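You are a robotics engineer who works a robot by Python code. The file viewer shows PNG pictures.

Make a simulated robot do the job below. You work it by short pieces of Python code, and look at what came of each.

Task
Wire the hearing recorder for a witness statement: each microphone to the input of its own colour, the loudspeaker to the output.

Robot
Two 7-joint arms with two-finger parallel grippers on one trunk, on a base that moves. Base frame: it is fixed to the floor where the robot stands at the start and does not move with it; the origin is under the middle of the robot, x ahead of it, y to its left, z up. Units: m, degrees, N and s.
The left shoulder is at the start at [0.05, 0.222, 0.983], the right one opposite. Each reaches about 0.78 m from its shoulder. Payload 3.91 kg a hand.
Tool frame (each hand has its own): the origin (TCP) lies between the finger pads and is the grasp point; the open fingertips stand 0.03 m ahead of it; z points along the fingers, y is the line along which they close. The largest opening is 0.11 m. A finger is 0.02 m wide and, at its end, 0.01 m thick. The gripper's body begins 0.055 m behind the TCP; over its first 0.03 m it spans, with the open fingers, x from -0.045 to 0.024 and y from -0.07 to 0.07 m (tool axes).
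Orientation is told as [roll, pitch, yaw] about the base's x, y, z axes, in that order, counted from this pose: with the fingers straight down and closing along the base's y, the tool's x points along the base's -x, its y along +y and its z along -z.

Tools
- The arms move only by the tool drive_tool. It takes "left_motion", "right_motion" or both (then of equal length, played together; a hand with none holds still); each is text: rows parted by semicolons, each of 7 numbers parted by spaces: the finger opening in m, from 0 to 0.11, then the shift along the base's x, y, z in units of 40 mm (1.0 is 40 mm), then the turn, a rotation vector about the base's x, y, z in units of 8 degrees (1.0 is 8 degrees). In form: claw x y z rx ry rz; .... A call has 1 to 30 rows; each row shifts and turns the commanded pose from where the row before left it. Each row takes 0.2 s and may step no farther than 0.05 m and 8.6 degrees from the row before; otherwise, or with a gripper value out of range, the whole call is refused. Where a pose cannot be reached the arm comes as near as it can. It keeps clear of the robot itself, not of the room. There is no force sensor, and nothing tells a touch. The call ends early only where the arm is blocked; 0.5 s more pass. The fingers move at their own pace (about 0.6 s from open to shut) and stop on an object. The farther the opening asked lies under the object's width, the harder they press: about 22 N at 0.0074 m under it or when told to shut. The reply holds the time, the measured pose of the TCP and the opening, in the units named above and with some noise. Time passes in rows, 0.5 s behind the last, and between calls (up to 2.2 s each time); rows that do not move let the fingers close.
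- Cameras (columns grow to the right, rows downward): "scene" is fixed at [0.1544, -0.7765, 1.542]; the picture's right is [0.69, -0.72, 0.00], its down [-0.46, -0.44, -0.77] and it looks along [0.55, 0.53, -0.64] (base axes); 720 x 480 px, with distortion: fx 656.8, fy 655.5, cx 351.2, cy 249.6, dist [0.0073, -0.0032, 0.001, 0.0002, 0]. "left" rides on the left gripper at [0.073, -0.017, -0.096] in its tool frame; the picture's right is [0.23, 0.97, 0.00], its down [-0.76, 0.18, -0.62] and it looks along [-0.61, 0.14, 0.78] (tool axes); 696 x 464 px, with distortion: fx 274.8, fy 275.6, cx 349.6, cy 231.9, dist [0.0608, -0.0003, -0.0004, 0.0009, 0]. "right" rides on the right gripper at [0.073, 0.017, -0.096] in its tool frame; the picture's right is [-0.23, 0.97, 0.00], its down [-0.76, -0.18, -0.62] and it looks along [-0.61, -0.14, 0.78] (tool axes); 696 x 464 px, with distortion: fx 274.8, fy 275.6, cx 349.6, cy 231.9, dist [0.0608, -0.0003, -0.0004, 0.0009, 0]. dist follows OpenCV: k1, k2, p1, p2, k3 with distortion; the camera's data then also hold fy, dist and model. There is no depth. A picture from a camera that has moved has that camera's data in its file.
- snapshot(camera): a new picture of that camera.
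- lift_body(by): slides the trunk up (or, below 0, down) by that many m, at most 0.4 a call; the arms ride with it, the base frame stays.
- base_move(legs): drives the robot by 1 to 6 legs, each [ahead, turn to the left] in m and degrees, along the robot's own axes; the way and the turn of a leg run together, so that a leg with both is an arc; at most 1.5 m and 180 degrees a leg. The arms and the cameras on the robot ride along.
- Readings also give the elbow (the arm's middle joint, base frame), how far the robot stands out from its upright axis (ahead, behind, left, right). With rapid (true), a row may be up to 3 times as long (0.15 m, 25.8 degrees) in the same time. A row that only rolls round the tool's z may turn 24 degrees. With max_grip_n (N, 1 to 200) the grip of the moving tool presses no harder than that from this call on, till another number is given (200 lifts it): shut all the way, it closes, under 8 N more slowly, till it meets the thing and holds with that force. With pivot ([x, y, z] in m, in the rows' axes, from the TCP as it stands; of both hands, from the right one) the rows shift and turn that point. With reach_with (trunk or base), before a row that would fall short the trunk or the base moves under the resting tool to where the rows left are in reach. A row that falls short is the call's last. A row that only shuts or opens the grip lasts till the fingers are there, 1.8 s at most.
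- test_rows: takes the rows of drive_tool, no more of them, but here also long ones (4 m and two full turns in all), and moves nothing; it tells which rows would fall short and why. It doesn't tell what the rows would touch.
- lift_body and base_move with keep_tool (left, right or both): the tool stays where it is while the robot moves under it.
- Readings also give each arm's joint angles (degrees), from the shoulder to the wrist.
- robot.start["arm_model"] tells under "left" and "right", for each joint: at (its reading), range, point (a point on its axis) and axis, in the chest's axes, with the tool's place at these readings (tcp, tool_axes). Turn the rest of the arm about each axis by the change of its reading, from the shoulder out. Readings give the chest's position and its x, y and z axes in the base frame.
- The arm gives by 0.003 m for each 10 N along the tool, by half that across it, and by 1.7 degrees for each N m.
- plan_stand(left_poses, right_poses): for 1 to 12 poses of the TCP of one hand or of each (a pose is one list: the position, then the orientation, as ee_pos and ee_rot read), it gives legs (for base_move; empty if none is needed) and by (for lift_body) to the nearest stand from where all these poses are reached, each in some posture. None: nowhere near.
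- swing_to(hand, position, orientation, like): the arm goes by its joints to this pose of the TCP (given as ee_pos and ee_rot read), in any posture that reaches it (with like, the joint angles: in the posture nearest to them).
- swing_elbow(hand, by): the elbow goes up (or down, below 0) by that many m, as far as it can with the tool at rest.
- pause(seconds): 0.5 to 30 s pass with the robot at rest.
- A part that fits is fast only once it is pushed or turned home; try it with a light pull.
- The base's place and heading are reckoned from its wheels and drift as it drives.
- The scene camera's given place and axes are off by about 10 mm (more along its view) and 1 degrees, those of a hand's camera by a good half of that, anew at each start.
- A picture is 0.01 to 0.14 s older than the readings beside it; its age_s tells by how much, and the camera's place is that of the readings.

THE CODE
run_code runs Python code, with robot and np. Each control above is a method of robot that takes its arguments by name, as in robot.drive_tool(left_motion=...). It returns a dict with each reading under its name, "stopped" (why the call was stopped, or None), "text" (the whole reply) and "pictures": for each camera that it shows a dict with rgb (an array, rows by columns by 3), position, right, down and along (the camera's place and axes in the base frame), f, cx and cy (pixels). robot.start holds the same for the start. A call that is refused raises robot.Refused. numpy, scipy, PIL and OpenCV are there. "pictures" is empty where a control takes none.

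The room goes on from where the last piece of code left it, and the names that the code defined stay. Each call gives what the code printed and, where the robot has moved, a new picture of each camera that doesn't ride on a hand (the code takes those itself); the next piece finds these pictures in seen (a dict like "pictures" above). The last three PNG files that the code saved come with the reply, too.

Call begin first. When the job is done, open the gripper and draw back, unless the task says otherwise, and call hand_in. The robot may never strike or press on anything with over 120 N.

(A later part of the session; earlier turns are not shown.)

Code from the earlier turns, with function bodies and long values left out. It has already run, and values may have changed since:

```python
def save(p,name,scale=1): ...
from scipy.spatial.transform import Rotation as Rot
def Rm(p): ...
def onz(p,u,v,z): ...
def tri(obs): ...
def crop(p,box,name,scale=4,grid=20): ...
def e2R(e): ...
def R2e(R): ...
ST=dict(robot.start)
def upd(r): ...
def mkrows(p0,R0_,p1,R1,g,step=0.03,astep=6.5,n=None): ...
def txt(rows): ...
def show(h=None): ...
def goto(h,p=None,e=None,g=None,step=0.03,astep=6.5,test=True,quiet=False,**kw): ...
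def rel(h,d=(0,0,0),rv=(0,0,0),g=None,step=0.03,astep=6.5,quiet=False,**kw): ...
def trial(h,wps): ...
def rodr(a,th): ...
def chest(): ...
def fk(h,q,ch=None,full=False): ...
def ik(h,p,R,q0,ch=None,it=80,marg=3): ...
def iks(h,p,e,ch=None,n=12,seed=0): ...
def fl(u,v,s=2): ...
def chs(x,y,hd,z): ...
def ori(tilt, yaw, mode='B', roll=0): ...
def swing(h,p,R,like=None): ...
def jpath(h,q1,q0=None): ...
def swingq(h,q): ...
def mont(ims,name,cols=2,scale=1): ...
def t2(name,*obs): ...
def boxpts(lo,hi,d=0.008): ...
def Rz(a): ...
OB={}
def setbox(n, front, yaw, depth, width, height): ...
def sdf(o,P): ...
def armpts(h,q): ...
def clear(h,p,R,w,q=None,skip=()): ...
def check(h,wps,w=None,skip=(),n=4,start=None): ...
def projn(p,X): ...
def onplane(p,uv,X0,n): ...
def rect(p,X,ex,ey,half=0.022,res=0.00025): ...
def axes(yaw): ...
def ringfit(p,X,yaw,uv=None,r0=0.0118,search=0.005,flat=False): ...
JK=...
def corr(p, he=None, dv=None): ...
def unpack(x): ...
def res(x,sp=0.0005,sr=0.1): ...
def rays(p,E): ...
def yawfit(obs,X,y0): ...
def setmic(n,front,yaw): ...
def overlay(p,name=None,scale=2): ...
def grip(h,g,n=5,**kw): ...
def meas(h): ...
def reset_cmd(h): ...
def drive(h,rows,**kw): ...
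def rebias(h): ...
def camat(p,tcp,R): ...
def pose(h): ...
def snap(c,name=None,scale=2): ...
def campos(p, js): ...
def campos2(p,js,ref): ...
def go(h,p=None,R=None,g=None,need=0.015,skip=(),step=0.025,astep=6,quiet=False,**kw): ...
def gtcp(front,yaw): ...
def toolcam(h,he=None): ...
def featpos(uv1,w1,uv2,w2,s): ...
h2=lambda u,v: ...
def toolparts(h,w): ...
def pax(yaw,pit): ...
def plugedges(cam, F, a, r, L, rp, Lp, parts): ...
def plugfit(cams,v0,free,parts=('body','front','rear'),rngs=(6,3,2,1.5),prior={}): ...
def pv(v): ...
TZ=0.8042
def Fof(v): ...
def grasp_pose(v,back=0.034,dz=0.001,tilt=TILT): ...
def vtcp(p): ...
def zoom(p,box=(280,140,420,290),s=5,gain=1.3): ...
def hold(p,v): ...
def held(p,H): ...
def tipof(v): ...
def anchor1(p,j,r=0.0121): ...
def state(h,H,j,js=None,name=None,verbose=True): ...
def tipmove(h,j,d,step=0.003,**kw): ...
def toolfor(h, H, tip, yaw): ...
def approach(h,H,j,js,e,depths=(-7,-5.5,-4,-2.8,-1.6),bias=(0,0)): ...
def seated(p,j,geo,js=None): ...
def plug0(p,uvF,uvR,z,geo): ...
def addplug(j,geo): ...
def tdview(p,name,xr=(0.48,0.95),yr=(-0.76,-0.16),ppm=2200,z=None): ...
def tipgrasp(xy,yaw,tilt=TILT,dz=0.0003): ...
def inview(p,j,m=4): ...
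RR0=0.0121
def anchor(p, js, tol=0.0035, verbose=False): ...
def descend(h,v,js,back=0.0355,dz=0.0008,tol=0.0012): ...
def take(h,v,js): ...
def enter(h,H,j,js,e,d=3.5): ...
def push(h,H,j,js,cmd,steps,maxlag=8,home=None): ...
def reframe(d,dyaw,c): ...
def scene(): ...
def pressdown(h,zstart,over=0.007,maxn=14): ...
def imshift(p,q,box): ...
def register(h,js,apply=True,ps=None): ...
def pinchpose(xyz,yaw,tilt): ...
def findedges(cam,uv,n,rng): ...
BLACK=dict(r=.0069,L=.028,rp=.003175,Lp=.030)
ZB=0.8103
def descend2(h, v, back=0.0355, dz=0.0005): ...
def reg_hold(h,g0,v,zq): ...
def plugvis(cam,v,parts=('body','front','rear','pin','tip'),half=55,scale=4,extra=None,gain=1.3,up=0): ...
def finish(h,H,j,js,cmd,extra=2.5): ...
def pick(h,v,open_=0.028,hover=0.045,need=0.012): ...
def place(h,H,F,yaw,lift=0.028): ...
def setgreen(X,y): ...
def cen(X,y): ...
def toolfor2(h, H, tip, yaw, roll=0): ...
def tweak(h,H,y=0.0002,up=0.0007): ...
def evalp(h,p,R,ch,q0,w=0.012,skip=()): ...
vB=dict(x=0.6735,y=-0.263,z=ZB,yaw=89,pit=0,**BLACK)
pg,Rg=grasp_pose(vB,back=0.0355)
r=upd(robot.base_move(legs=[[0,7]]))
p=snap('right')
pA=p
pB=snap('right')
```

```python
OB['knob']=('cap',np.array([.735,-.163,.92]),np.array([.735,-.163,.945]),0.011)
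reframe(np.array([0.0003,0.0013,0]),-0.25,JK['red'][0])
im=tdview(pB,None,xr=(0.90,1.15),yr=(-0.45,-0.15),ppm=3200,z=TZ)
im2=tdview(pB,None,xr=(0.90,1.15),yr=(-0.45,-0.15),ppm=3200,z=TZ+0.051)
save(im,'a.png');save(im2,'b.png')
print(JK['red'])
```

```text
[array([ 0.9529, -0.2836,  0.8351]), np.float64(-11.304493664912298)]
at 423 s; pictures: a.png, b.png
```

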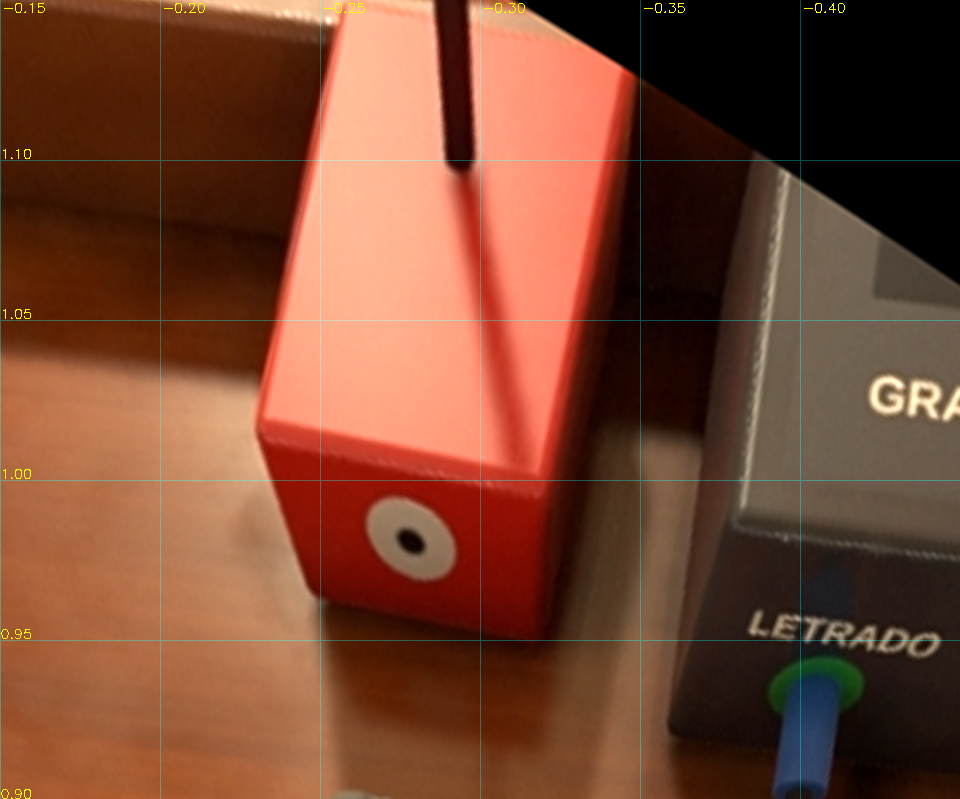

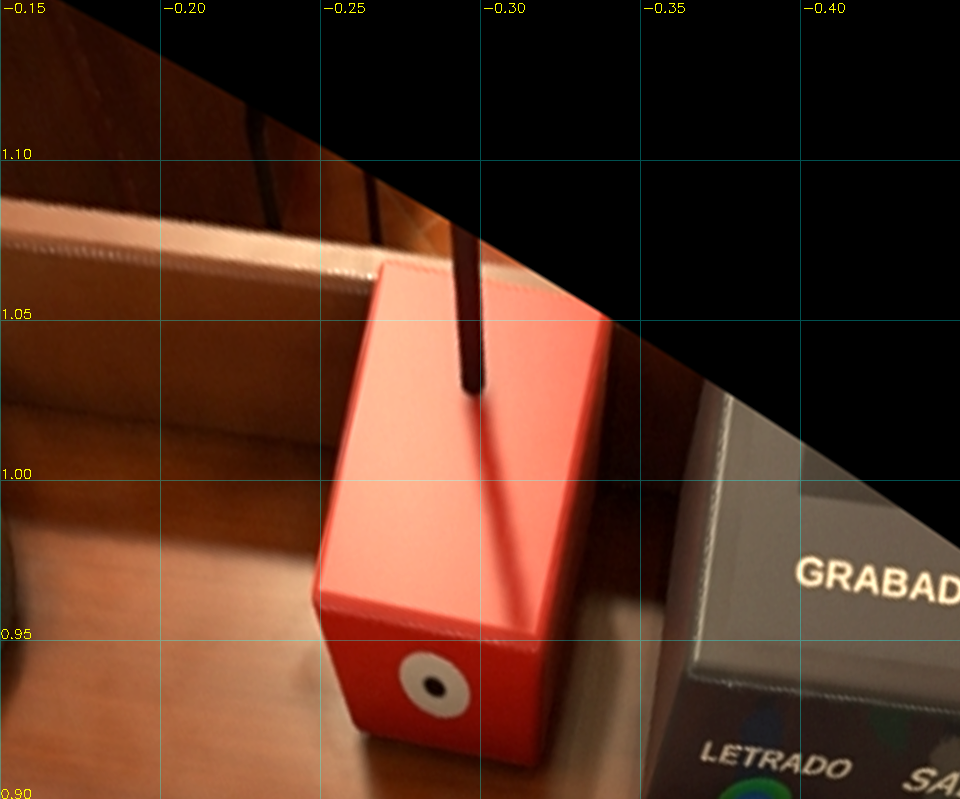

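```python
go('right',[0.69,-0.32,0.92],ori(50,15),need=0.02)
go('right',[0.655,-0.31,0.90],ori(50,60),g=0.028,need=0.02)
go('right',[0.668,-0.30,0.875],ori(50,88),need=0.012)
p=snap('right','r.png')
```

```text
chk right body/hanger 40, body/knob 56, arm/greenhead 76, body/greenhead 77 | q [110, 22, -101, 126, -129, 75, 95] marg 18 err 0.0000
  at [ 0.69   -0.3232  0.9189] dp [ 0.  -3.2 -1.1] [ 0.3 -0.3 -0.1] w 0.0259 J [105, 24, -97, 127, -130, 79, 92] elbz 1.08 chz 1.0093
 chk right body/green 70, finger/table 72, body/greenhead 81, cam/greenhead 85 | q [99, 40, -96, 128, -113, 41, 37] marg 14 err 0.0000
  at [ 0.6534 -0.3084  0.9002] dp [-1.6  1.6  0.2] [-0.3 -0.2  0.2] w 0.0283 J [106, 39, -103, 128, -113, 36, 41] elbz 1.0695 chz 1.0089
 chk right arm/greenhead 22, body/green 47, finger/table 47, arm/greenneck2 52 | q [91, 37, -93, 110, -68, 41, -29] marg 19 err 0.0000
  at [ 0.6697 -0.3016  0.8777] dp [ 1.7 -1.6  2.7] [ 0.1 -0.  -0.2] w 0.0283 J [94, 37, -97, 110, -65, 38, -31] elbz 1.0273 chz 1.0128
at 429 s; pictures: scene, r.png
```

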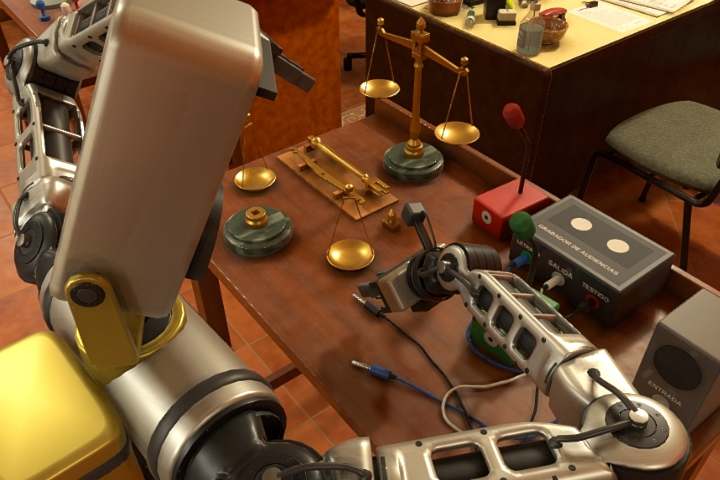

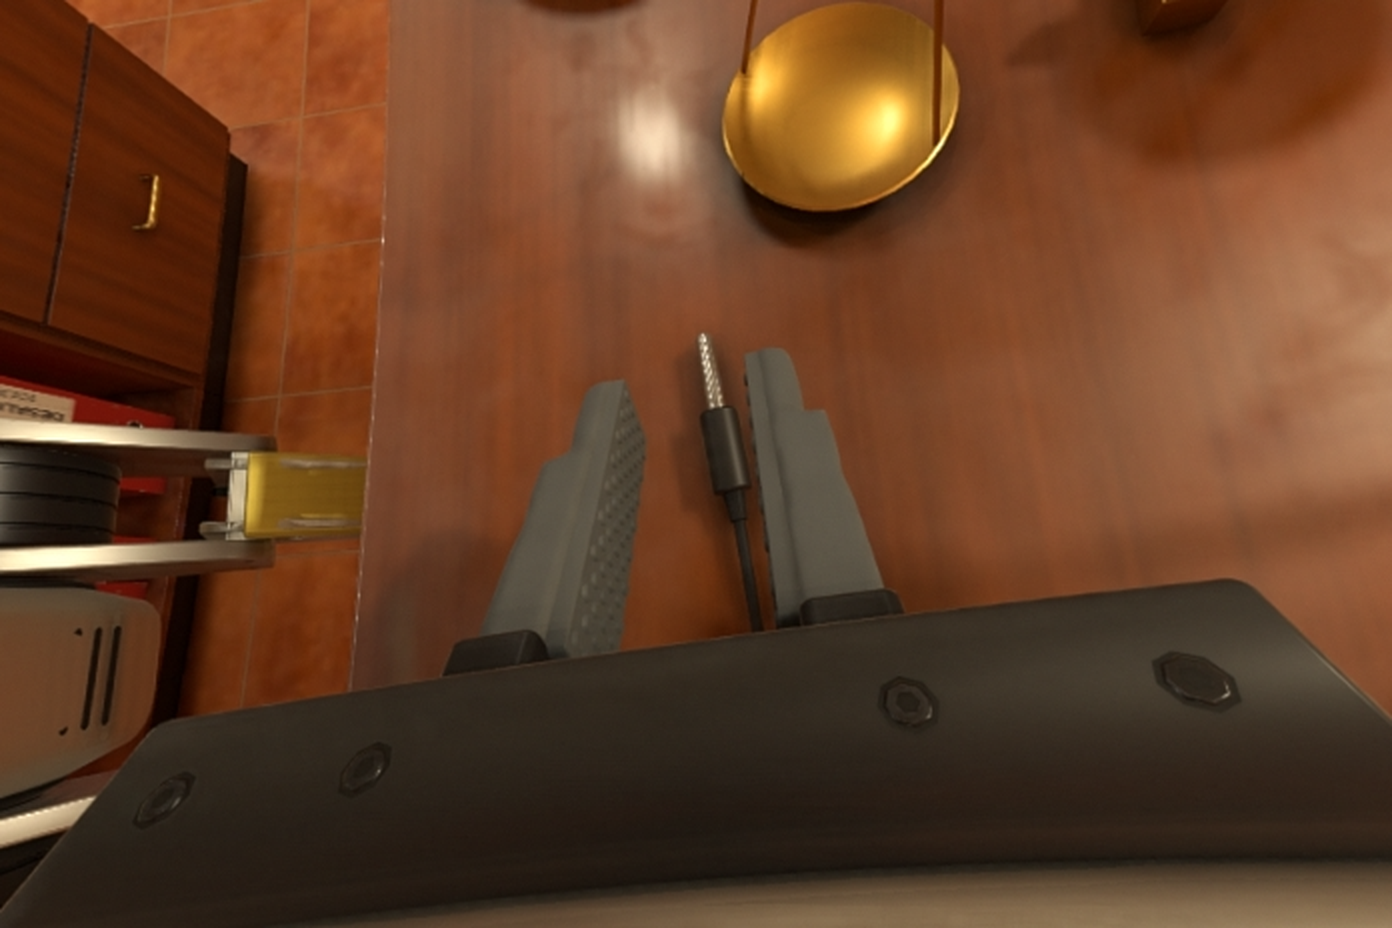

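```python
v0=plug0(p,h2(718,412),h2(733,487),ZB,BLACK)
v=plugfit([p],v0,['x','y','yaw'],parts=('body','front','pin'),rngs=(4,2,1.5));print(pv(v0),pv(v))
v2=plugfit([p],v,['x','y','yaw'],parts=('body','front','rear'),rngs=(2,1.5));print(pv(v2))
save(plugvis(p,v,half=70),'a.png')
pg,Rg=grasp_pose(v,back=0.0355);check('right',[(pg+[0,0,.045],Rg),(pg,Rg)],n=6)
```

```text
x=671.87 y=-265.99 z=810.30 yaw=90.06 pit=0.00 r=6.90 L=28.00 rp=3.17 Lp=30.00 x=671.89 y=-266.28 z=810.30 yaw=88.47 pit=0.00 r=6.90 L=28.00 rp=3.17 Lp=30.00 rms=0.28
x=671.94 y=-266.36 z=810.30 yaw=88.28 pit=0.00 r=6.90 L=28.00 rp=3.17 Lp=30.00 rms=0.28
 chk right finger/table -0, body/green 10, arm/greenhead 19, body/table 28, arm/greenneck2 48, body/greenhead 54 | q [85, 37, -96, 107, -71, 38, -35] marg 35 err 0.0000
at 429 s; pictures: a.png
```

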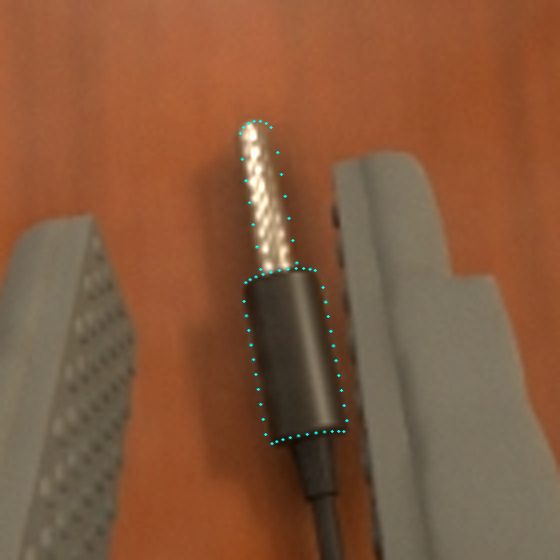

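```python
H,g0=pick('right',v)
H=tweak('right',H)
save(g0,'r.png',2);save(plugvis(g0,held(g0,H),half=70),'a.png')
```

```text
chk right arm/greenhead 19, body/green 44, finger/table 45, arm/greenneck2 48 | q [92, 37, -96, 109, -65, 40, -33] marg 35 err 0.0000
hover x=670.89 y=-265.58 z=810.30 yaw=88.47 pit=0.00 r=6.90 L=28.00 rp=3.17 Lp=30.00 rms=0.27
 chk right finger/table 15, body/green 21, arm/greenhead 28, body/table 43 | q [88, 37, -97, 108, -69, 38, -34] marg 36 err 0.0000
x=671.00 y=-264.91 z=810.30 yaw=88.47 pit=0.00 r=6.90 L=28.00 rp=3.17 Lp=30.00 rms=0.35 d [ -0.2  -0.8 -14.4] [-0.2  0.   0.2]
x=671.70 y=-265.48 z=810.30 yaw=88.47 pit=0.00 r=6.90 L=28.00 rp=3.17 Lp=30.00 rms=0.30 d [-0.3  0.9 -4.6] [ 0.2 -0.3 -0.3]
x=670.79 y=-266.42 z=810.30 yaw=88.47 pit=0.00 r=6.90 L=28.00 rp=3.17 Lp=30.00 rms=0.37 d [ 1.1  0.4 -0.2] [ 0.2 -0.3 -0.2]
  grip right 0.02 [0.6693, -0.3022, 0.8273] [-0.2, 50.0, -91.3]
  grip right 0.0118 [0.669, -0.3022, 0.8272] [-0.1, 50.0, -91.5]
x=671.29 y=-265.70 z=810.30 yaw=88.58 pit=0.00 r=6.90 L=28.00 rp=3.17 Lp=30.00 rms=0.14 in tool [0.0105 0.0003 0.0386] [0.6434 0.0016 0.7655]
at 435 s; pictures: scene, r.png, a.png
```

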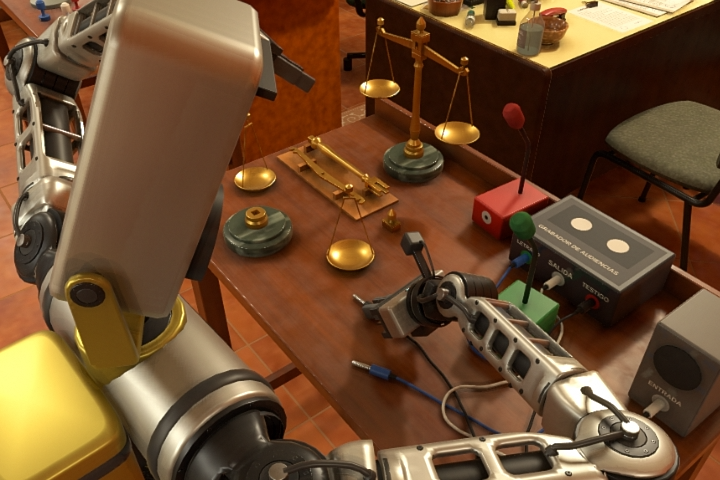

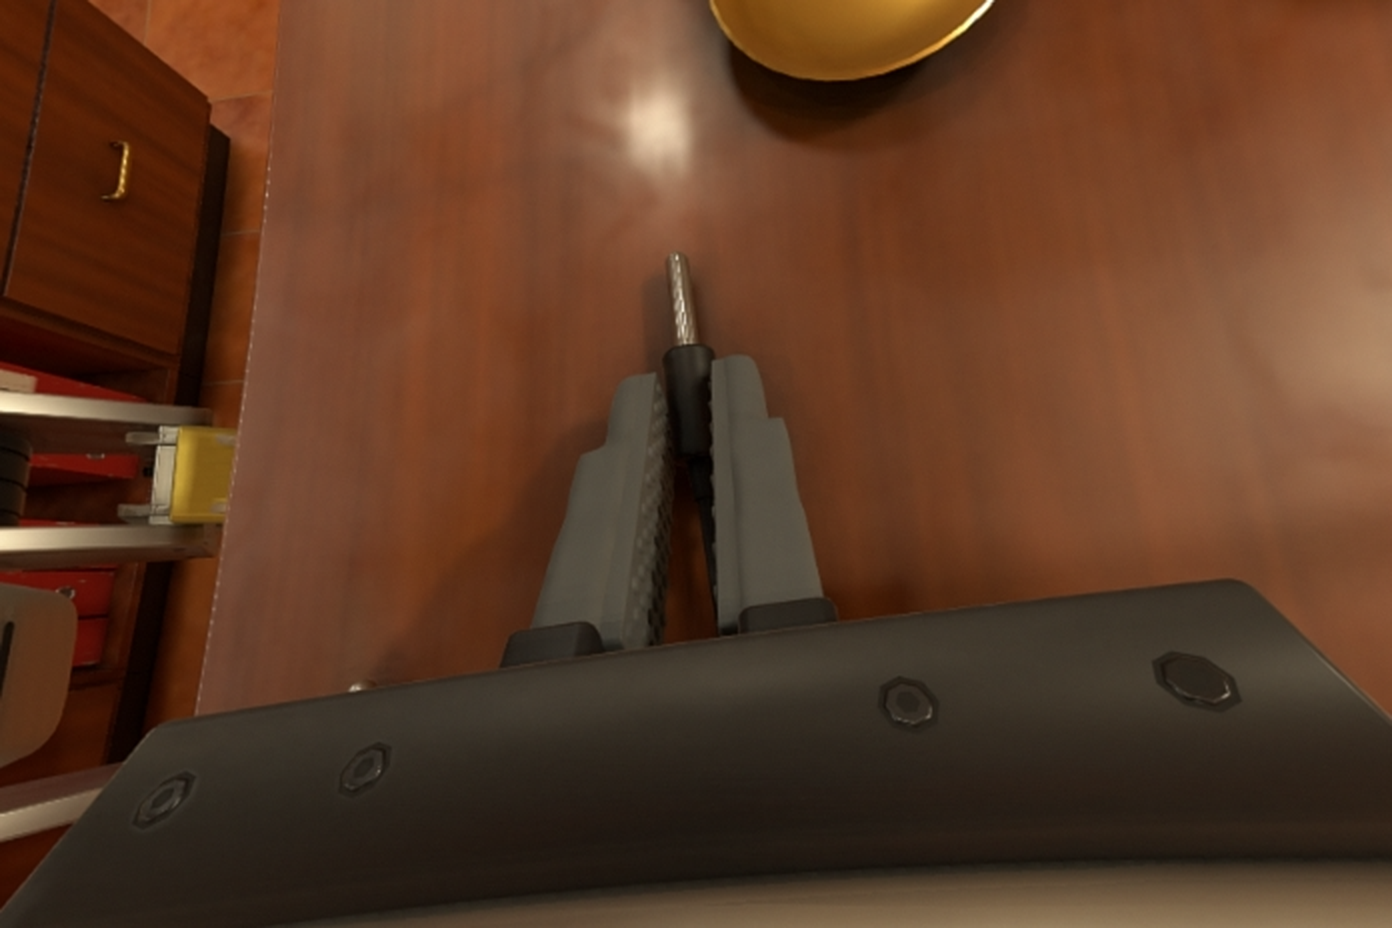

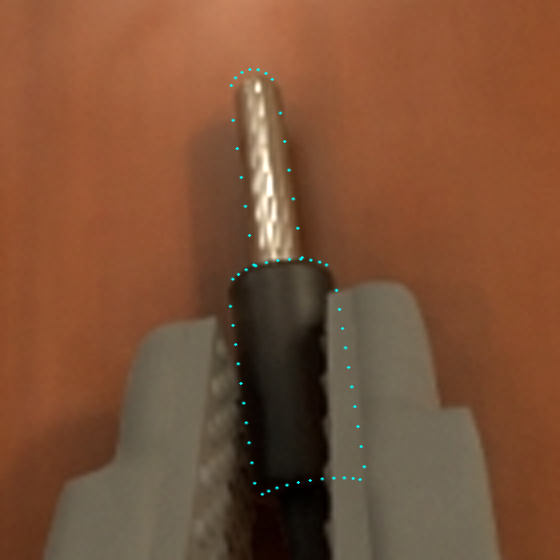

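```python
j='red';jsR=('red',);a,ex,ez=axes(JK[j][1]);RL=8
W=[(np.array([0.665,-0.305,0.856]),ori(50,88)),(np.array([0.66,-0.315,0.858]),ori(50,50)),(np.array([0.69,-0.32,0.858]),ori(50,15)),(np.array([0.76,-0.315,0.856]),ori(50,8,roll=4)),(np.array([0.84,-0.295,0.853]),ori(50,0,roll=RL)),toolfor2('right',H,JK[j][0]-a*0.012,JK[j][1],RL)]
for k in range(1,len(W)+1): check('right',W[:k],n=6,skip=('table',))
print(W[-1][0])
```

```text
chk right body/green 20, arm/greenhead 33, arm/greenneck2 58, body/greenhead 64, arm/green 75, body/greenneck2 75 | q [89, 38, -96, 110, -69, 38, -32] marg 34 err 0.0000
 chk right body/green 20, arm/greenhead 33, arm/greenneck2 58, body/greenhead 64, arm/green 75, body/greenneck2 75 | q [86, 39, -93, 130, -133, 51, 52] marg 14 err 0.0000
 chk right body/green 20, arm/greenhead 33, arm/greenneck2 58, body/greenhead 64, arm/green 75, body/greenneck2 75 | q [85, 23, -92, 126, -146, 85, 87] marg 14 err 0.0000
 chk right body/green 20, arm/greenhead 33, arm/greenneck2 58, body/greenhead 64, cam/greenhead 65, body/hanger 66 | q [89, 20, -96, 111, -143, 75, 91] marg 14 err 0.0000
 chk right body/green 20, arm/greenhead 33, body/hanger 42, body/pan 56, arm/greenneck2 58, body/greenhead 64 | q [92, 10, -99, 88, -139, 67, 93] marg 14 err 0.0000
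 chk right body/hanger 10, body/green 20, body/knob 26, arm/hanger 32, body/finial 32, arm/greenhead 33 | q [93, -3, -102, 68, -134, 69, 97] marg 14 err 0.0000
[ 0.8759 -0.2704  0.851 ]
at 435 s; pictures: none, as the robot has not moved
```

```python
for uv,z in [((435,477),.816),((365,603),.816),((155,495),.92),((125,545),.92)]:
    print(onz(pA,*h2(*uv),z))
pt,Rt=W[-1];P=toolparts('right',0.012)['body']@Rt.T+pt;d=sdf(OB['hanger'],P);print(P[d.argmin()],toolparts('right',0.012)['body'][d.argmin()],d.min())
for dp in(-0.012,-0.007,0,0.01):
  for rl in(8,12):
    pt,Rt=toolfor2('right',H,JK[j][0]+a*dp,JK[j][1],rl);print(dp,rl,evalp('right',pt,Rt,chest(),[93,-3,-102,68,-134,69,97],skip=('table',)))
```

```text
[ 0.7607 -0.1941  0.816 ]
[ 0.7068 -0.1445  0.816 ]
[ 0.7469 -0.1594  0.92  ]
[ 0.7326 -0.1474  0.92  ]
[ 0.7422 -0.1974  0.9214] [-0.045 -0.055 -0.152] 0.010403693197822781
-0.012 8 q [96, -4, -107, 68, -131, 66, 99] mg 19 err 0.0000 | body/hanger 10, body/knob 26, arm/hanger 32, body/finial 32
-0.012 12 q [95, -2, -106, 71, -132, 65, 103] mg 21 err 0.0000 | body/hanger 16, body/knob 32, body/finial 36, arm/greenhead 37
-0.007 8 q [95, -4, -107, 67, -130, 66, 98] mg 19 err 0.0000 | body/hanger 13, body/knob 28, body/finial 30, arm/hanger 33
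-0.007 12 q [95, -2, -106, 69, -132, 64, 102] mg 21 err 0.0000 | body/hanger 18, body/knob 34, body/finial 35, arm/greenhead 36
0 8 q [95, -4, -107, 65, -130, 65, 97] mg 19 err 0.0000 | body/hanger 17, body/finial 29, body/knob 32, arm/hanger 34
0 12 q [95, -2, -106, 67, -132, 63, 100] mg 21 err 0.0000 | body/hanger 22, arm/greenhead 34, body/finial 34, finger/red 36
0.01 8 q [95, -5, -107, 62, -130, 63, 95] mg 18 err 0.0000 | body/hanger 23, finger/red 26, body/finial 29, arm/greenhead 35
0.01 12 q [94, -3, -106, 64, -131, 61, 99] mg 20 err 0.0000 | finger/red 26, body/hanger 28, arm/greenhead 31, body/finial 34
at 435 s; pictures: none, as the robot has not moved
```

```python
OB['hanger']=('cap',np.array([.761,-.194,.816]),np.array([.741,-.172,.928]),0.005)
OB['hangerb']=('cap',np.array([.707,-.143,.816]),np.array([.726,-.160,.928]),0.005)
RL=11
W[4]=(np.array([0.84,-0.293,0.853]),ori(50,-2,roll=RL));W[5]=toolfor2('right',H,JK[j][0]-a*0.012,JK[j][1],RL)
rel('right',(0,0,0.012),step=0.006,quiet=True)
go('right',*W[0],need=0.012,step=0.012)
go('right',*W[1],need=0.012,step=0.015,astep=5)
go('right',*W[2],need=0.012,step=0.015,astep=5)
go('right',*W[3],need=0.012,step=0.015,astep=5)
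p=snap('right','r.png');pl=snap('left','l.png')
```

```text
chk right finger/table 28, body/green 30, arm/greenhead 33, body/table 56 | q [90, 38, -97, 110, -68, 38, -32] marg 34 err 0.0000
  at [ 0.6662 -0.3053  0.8563] dp [ 1.2 -0.3  0.3] [ 0.   0.1 -0.2] w 0.0118 J [91, 38, -98, 110, -67, 37, -32] elbz 1.0153 chz 1.0128
 chk right body/green 26, finger/table 29, arm/greenhead 47, body/table 57 | q [87, 39, -95, 130, -134, 50, 53] marg 14 err 0.0000
  at [ 0.6596 -0.315   0.8575] dp [-0.4  0.  -0.5] [-0.4 -0.2 -0. ] w 0.0118 J [96, 38, -102, 130, -134, 46, 59] elbz 1.0305 chz 1.0086
 chk right finger/table 30, body/table 58, body/green 62, finger/green 83 | q [90, 23, -96, 126, -144, 83, 90] marg 13 err 0.0000
  at [ 0.6889 -0.3213  0.8572] dp [-1.1 -1.3 -0.8] [ 0.1 -0.1 -0.2] w 0.0117 J [92, 23, -98, 127, -144, 82, 93] elbz 1.0173 chz 1.0104
 chk right finger/table 27, body/green 34, body/table 51, cam/greenhead 65 | q [93, 20, -100, 111, -141, 73, 93] marg 21 err 0.0000
  at [ 0.76   -0.3133  0.8563] dp [0.  1.7 0.3] [ 0.1 -0.1  0.6] w 0.0117 J [90, 20, -96, 111, -143, 75, 90] elbz 1.0071 chz 1.0103
at 442 s; pictures: scene, r.png, l.png
```

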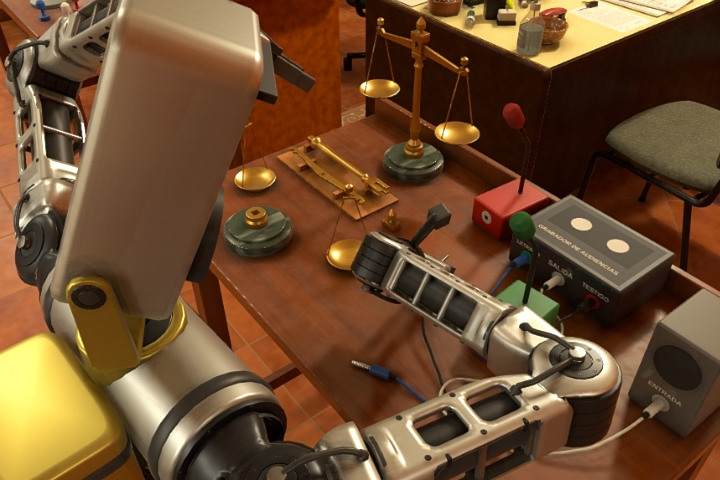

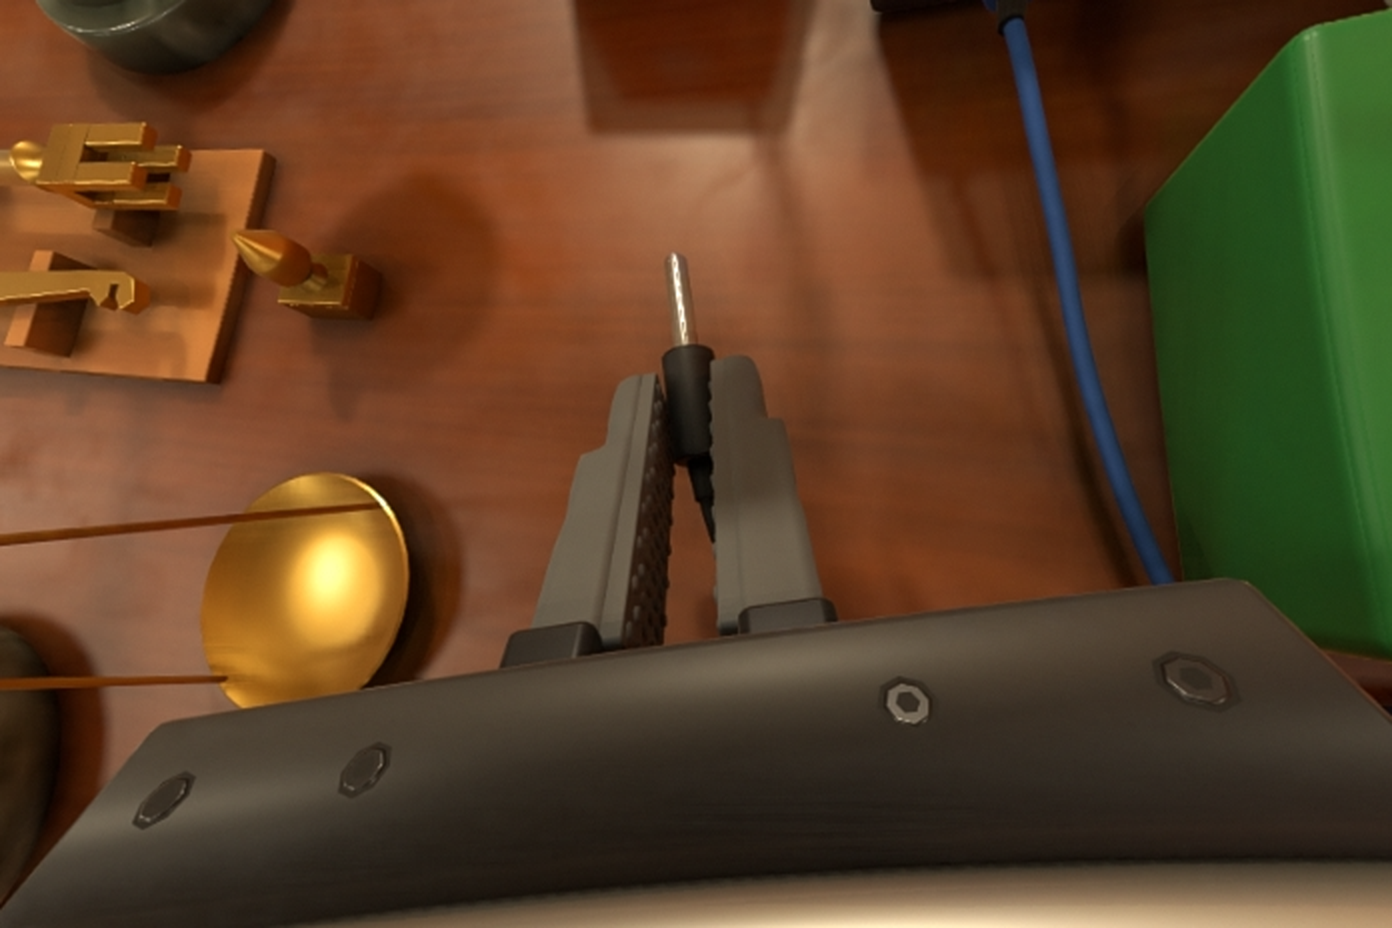

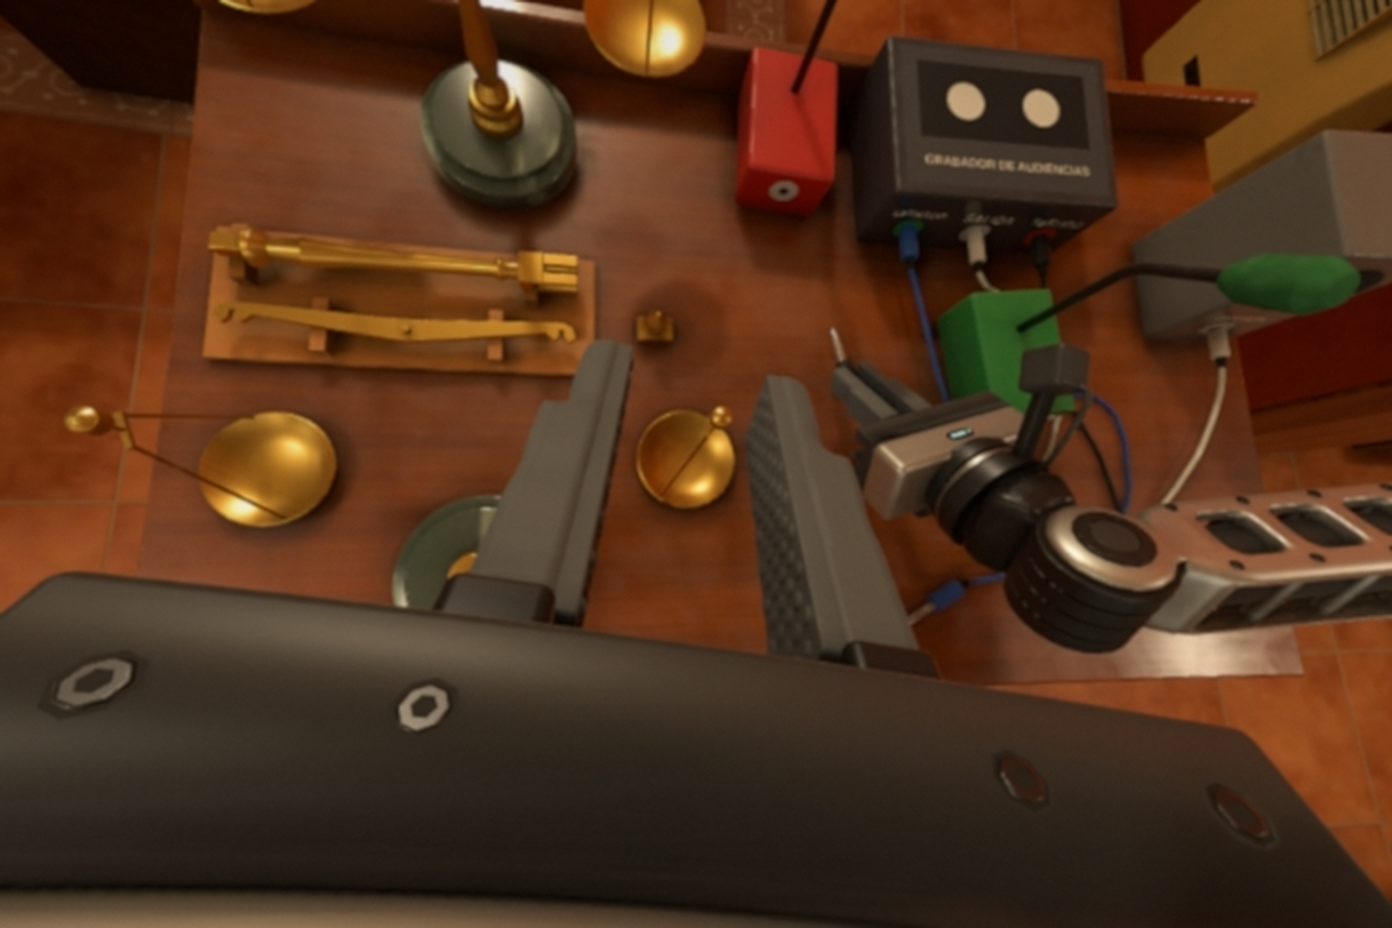

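```python
go('right',*W[4],need=0.012,step=0.015,astep=5)
pl=snap('left');im1=crop(pl,(290,120,560,330)) if False else pl['rgb'][100:330,280:600]
go('right',(W[4][0]+W[5][0])/2,Rot.from_matrix([W[4][1],W[5][1]]).mean().as_matrix(),need=0.012,step=0.01,astep=3)
pl=snap('left','l.png');p=snap('right','r.png')
```

```text
chk right finger/table 23, body/green 33, body/hanger 38, arm/greenhead 39 | q [91, 10, -98, 88, -139, 67, 96] marg 22 err 0.0000
  at [ 0.8385 -0.2939  0.8526] dp [-1.5 -0.9 -0.4] [ 0.1  0.  -0.1] w 0.0117 J [88, 11, -94, 89, -142, 70, 93] elbz 0.9973 chz 1.0104
 chk right finger/table 22, body/hanger 31, arm/greenhead 38, body/table 39 | q [90, 5, -97, 80, -139, 69, 96] marg 23 err 0.0000
  at [ 0.8577 -0.2809  0.8533] dp [-0.2  1.2  1.4] [-0.  -0.   0.1] w 0.0117 J [87, 5, -94, 80, -142, 71, 94] elbz 0.996 chz 1.0103
at 445 s; pictures: scene, l.png, r.png
```

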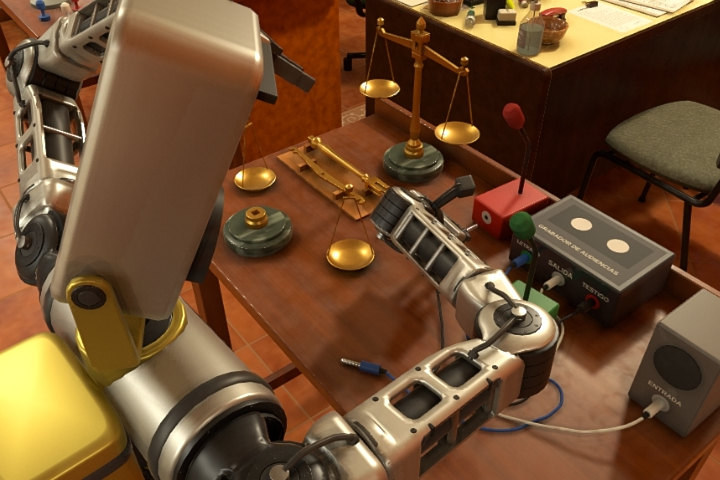

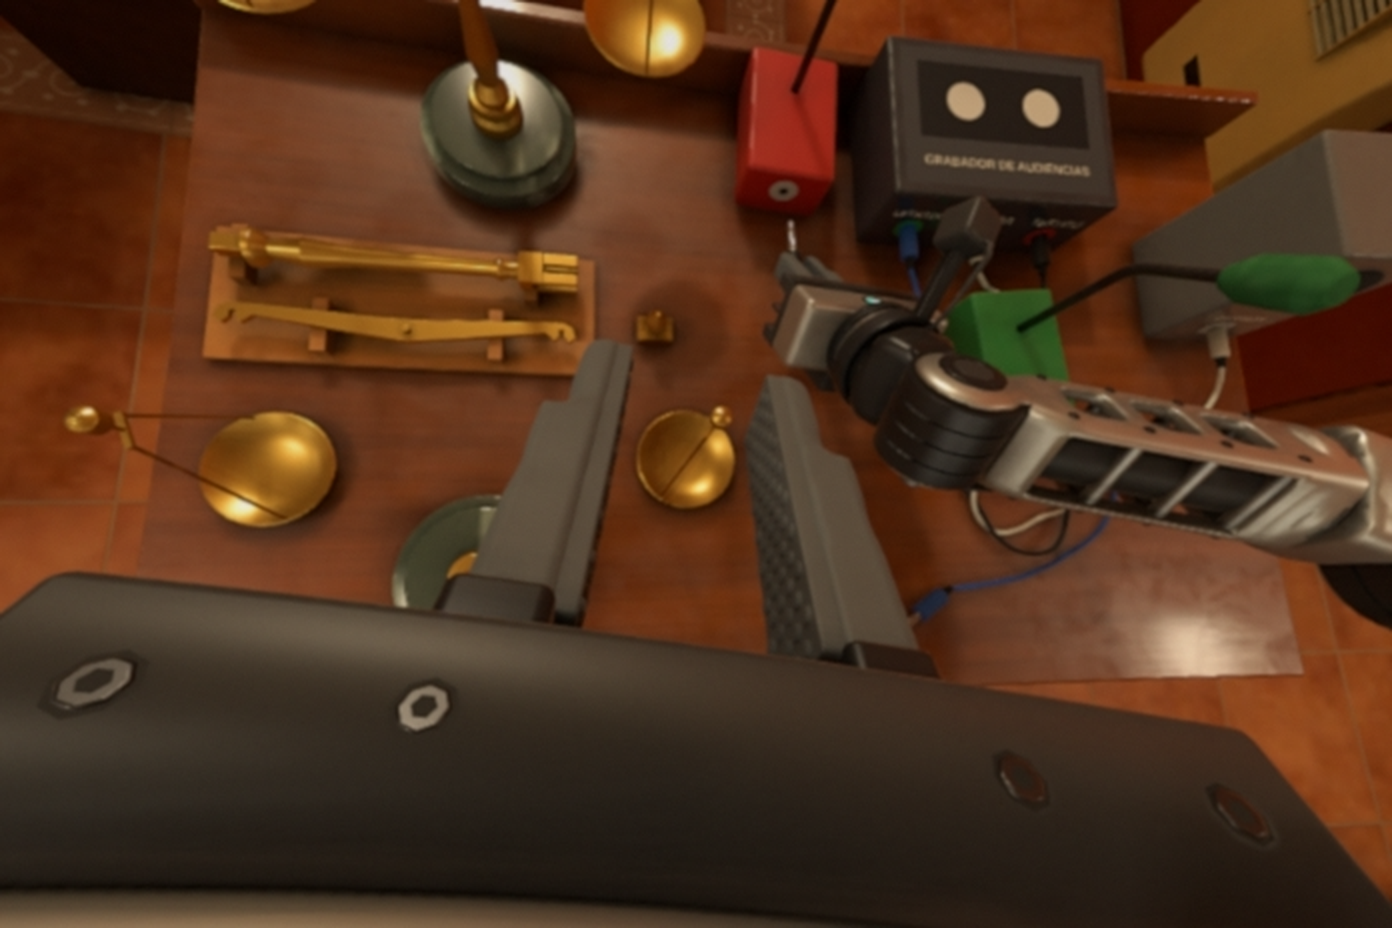

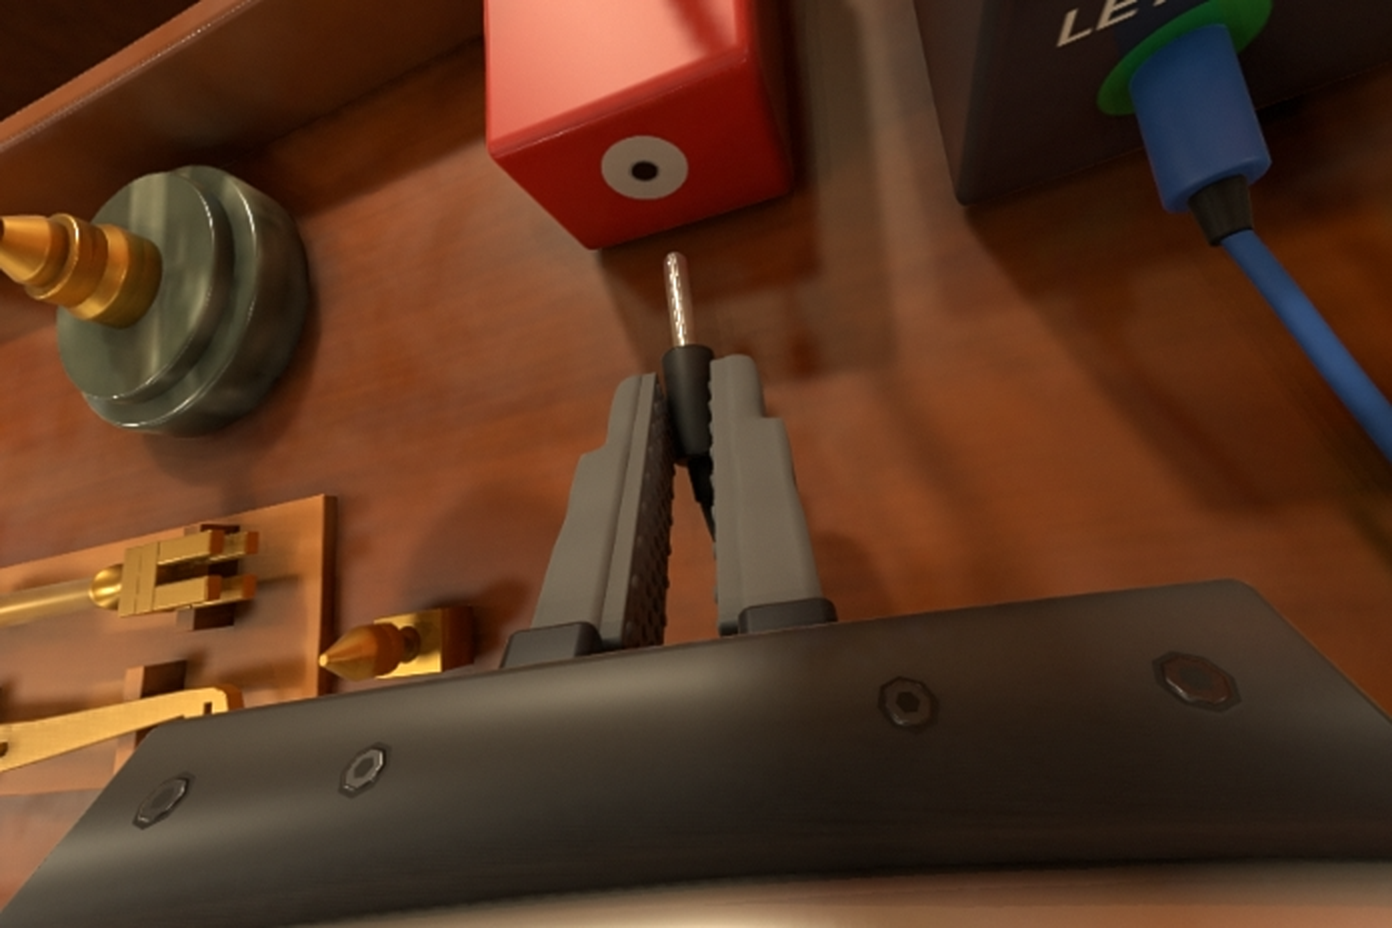

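```python
go('right',*W[5],need=0.012,step=0.008,astep=3)
print(RR0)
for k in range(2):
    e,v,q,im=state('right',H,j,jsR,name='a.png')
    f=ringfit(q,*JK[j]);print('r',f['r'],f['q'],'yaw',yawfit([(q,f['E'])],JK[j][0],JK[j][1]))
pp=snap('right');f=ringfit(pp,*JK[j]);X=onz(pp,*f['uv'],JK[j][0][2]);f=ringfit(pp,X,JK[j][1]);print('by reading',X,f['r'])
overlay(q,'r.png')
```

```text
chk right finger/table 21, body/hanger 23, body/knob 31, body/finial 35 | q [90, -1, -98, 71, -138, 70, 97] marg 22 err 0.0000
  at [ 0.8764 -0.27    0.8497] dp [ 0.6  1.2 -1.2] [ 0.   0.1 -0. ] w 0.0117 J [87, -1, -93, 70, -142, 72, 94] elbz 0.9911 chz 1.0103
0.0121
tip: depth -10.71 right -0.25 up -1.70 | yaw -0.0 pit -0.1 | slip fwd -0.09 right -0.50 | vis-meas [ 1.5  0.6 -1.4] w 0.0117
r 0.01213658917367067 0.05993624680384784 yaw -11.428294290192387
tip: depth -10.73 right -0.21 up -1.72 | yaw -0.0 pit -0.1 | slip fwd -0.11 right -0.48 | vis-meas [ 1.4  0.6 -1.4] w 0.0117
r 0.01213494524927453 0.06083352829976825 yaw -11.431713624162168
by reading [ 0.9526 -0.284   0.8351] 0.012275028095941
at 446 s; pictures: scene, a.png, r.png
```

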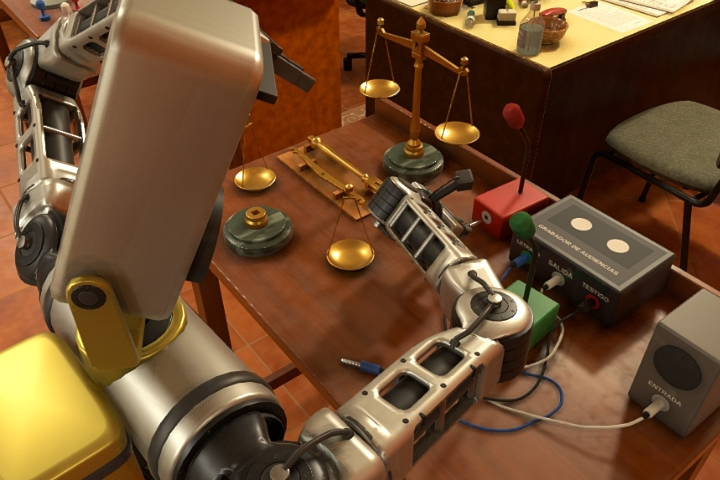

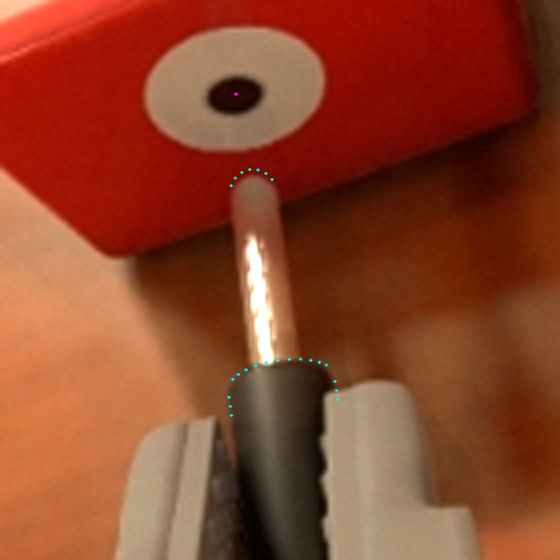

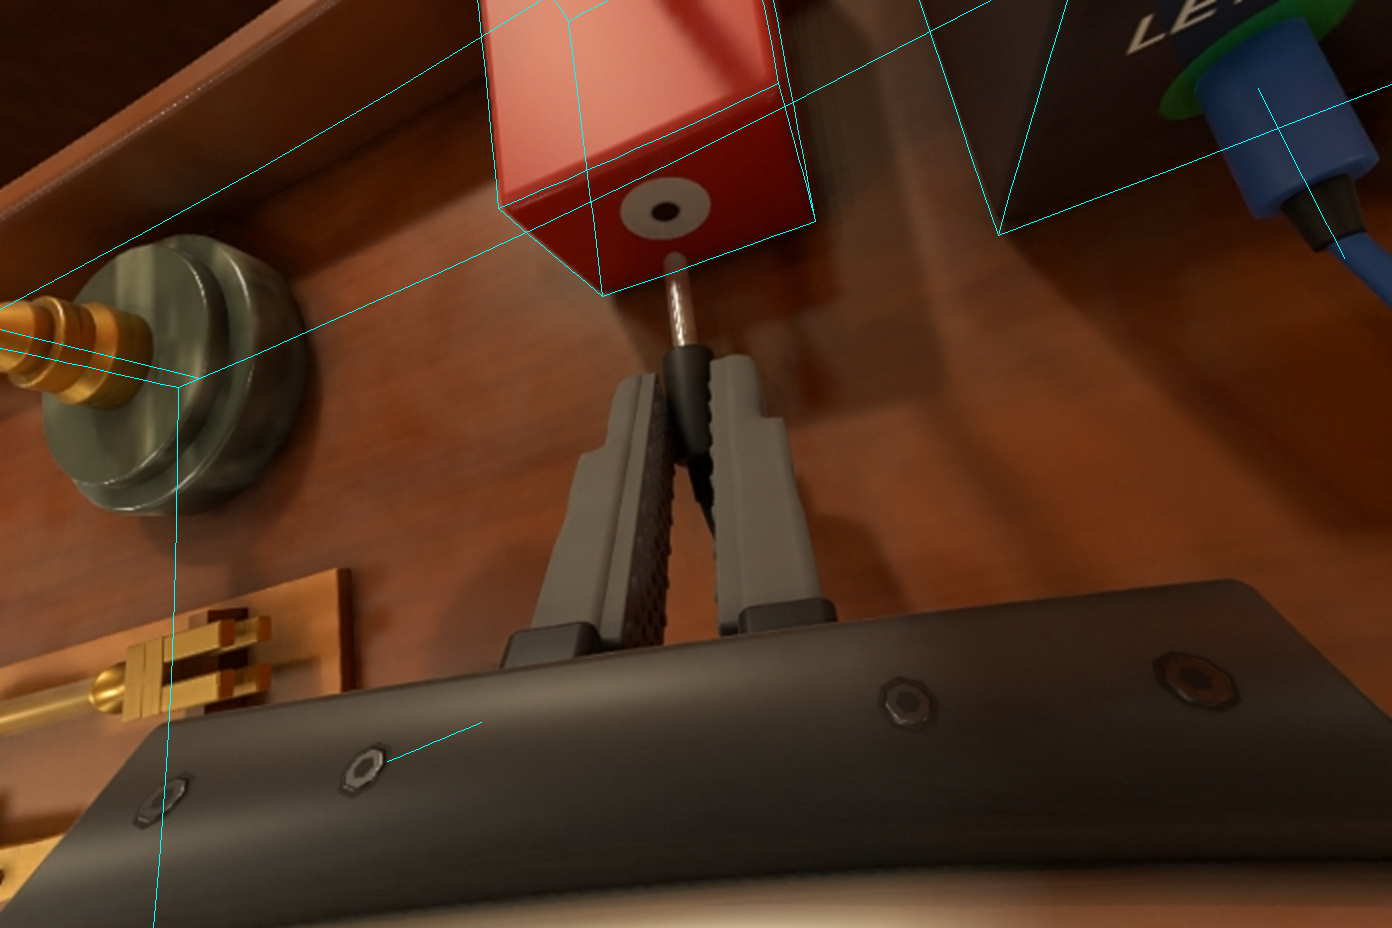

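```python
e[2]=-1.4
e,ims=approach('right',H,j,jsR,e)
mont(ims,'a.png',3,0.8)
```

```text
tip: depth -7.69 right -0.54 up -1.18 | yaw -0.2 pit -0.1 | slip fwd -0.20 right -0.13 | vis-meas [ 0.7  0.4 -0.4] w 0.0117
tip: depth -5.24 right 0.25 up -1.21 | yaw -0.2 pit -0.1 | slip fwd -0.08 right -0.50 | vis-meas [ 1.5  1.2 -0.7] w 0.0117
tip: depth -4.56 right 0.32 up -0.52 | yaw -0.1 pit -0.2 | slip fwd -0.06 right -0.59 | vis-meas [ 1.   0.5 -0.4] w 0.0117
tip: depth -1.72 right -0.06 up -0.23 | yaw -0.3 pit -0.1 | slip fwd -0.21 right -0.17 | vis-meas [ 1.5  0.4 -0.5] w 0.0117
tip: depth -1.98 right -0.10 up 0.78 | yaw -0.2 pit -0.1 | slip fwd -0.20 right -0.16 | vis-meas [ 2.   0.5 -1.4] w 0.0117
at 450 s; pictures: scene, a.png
```

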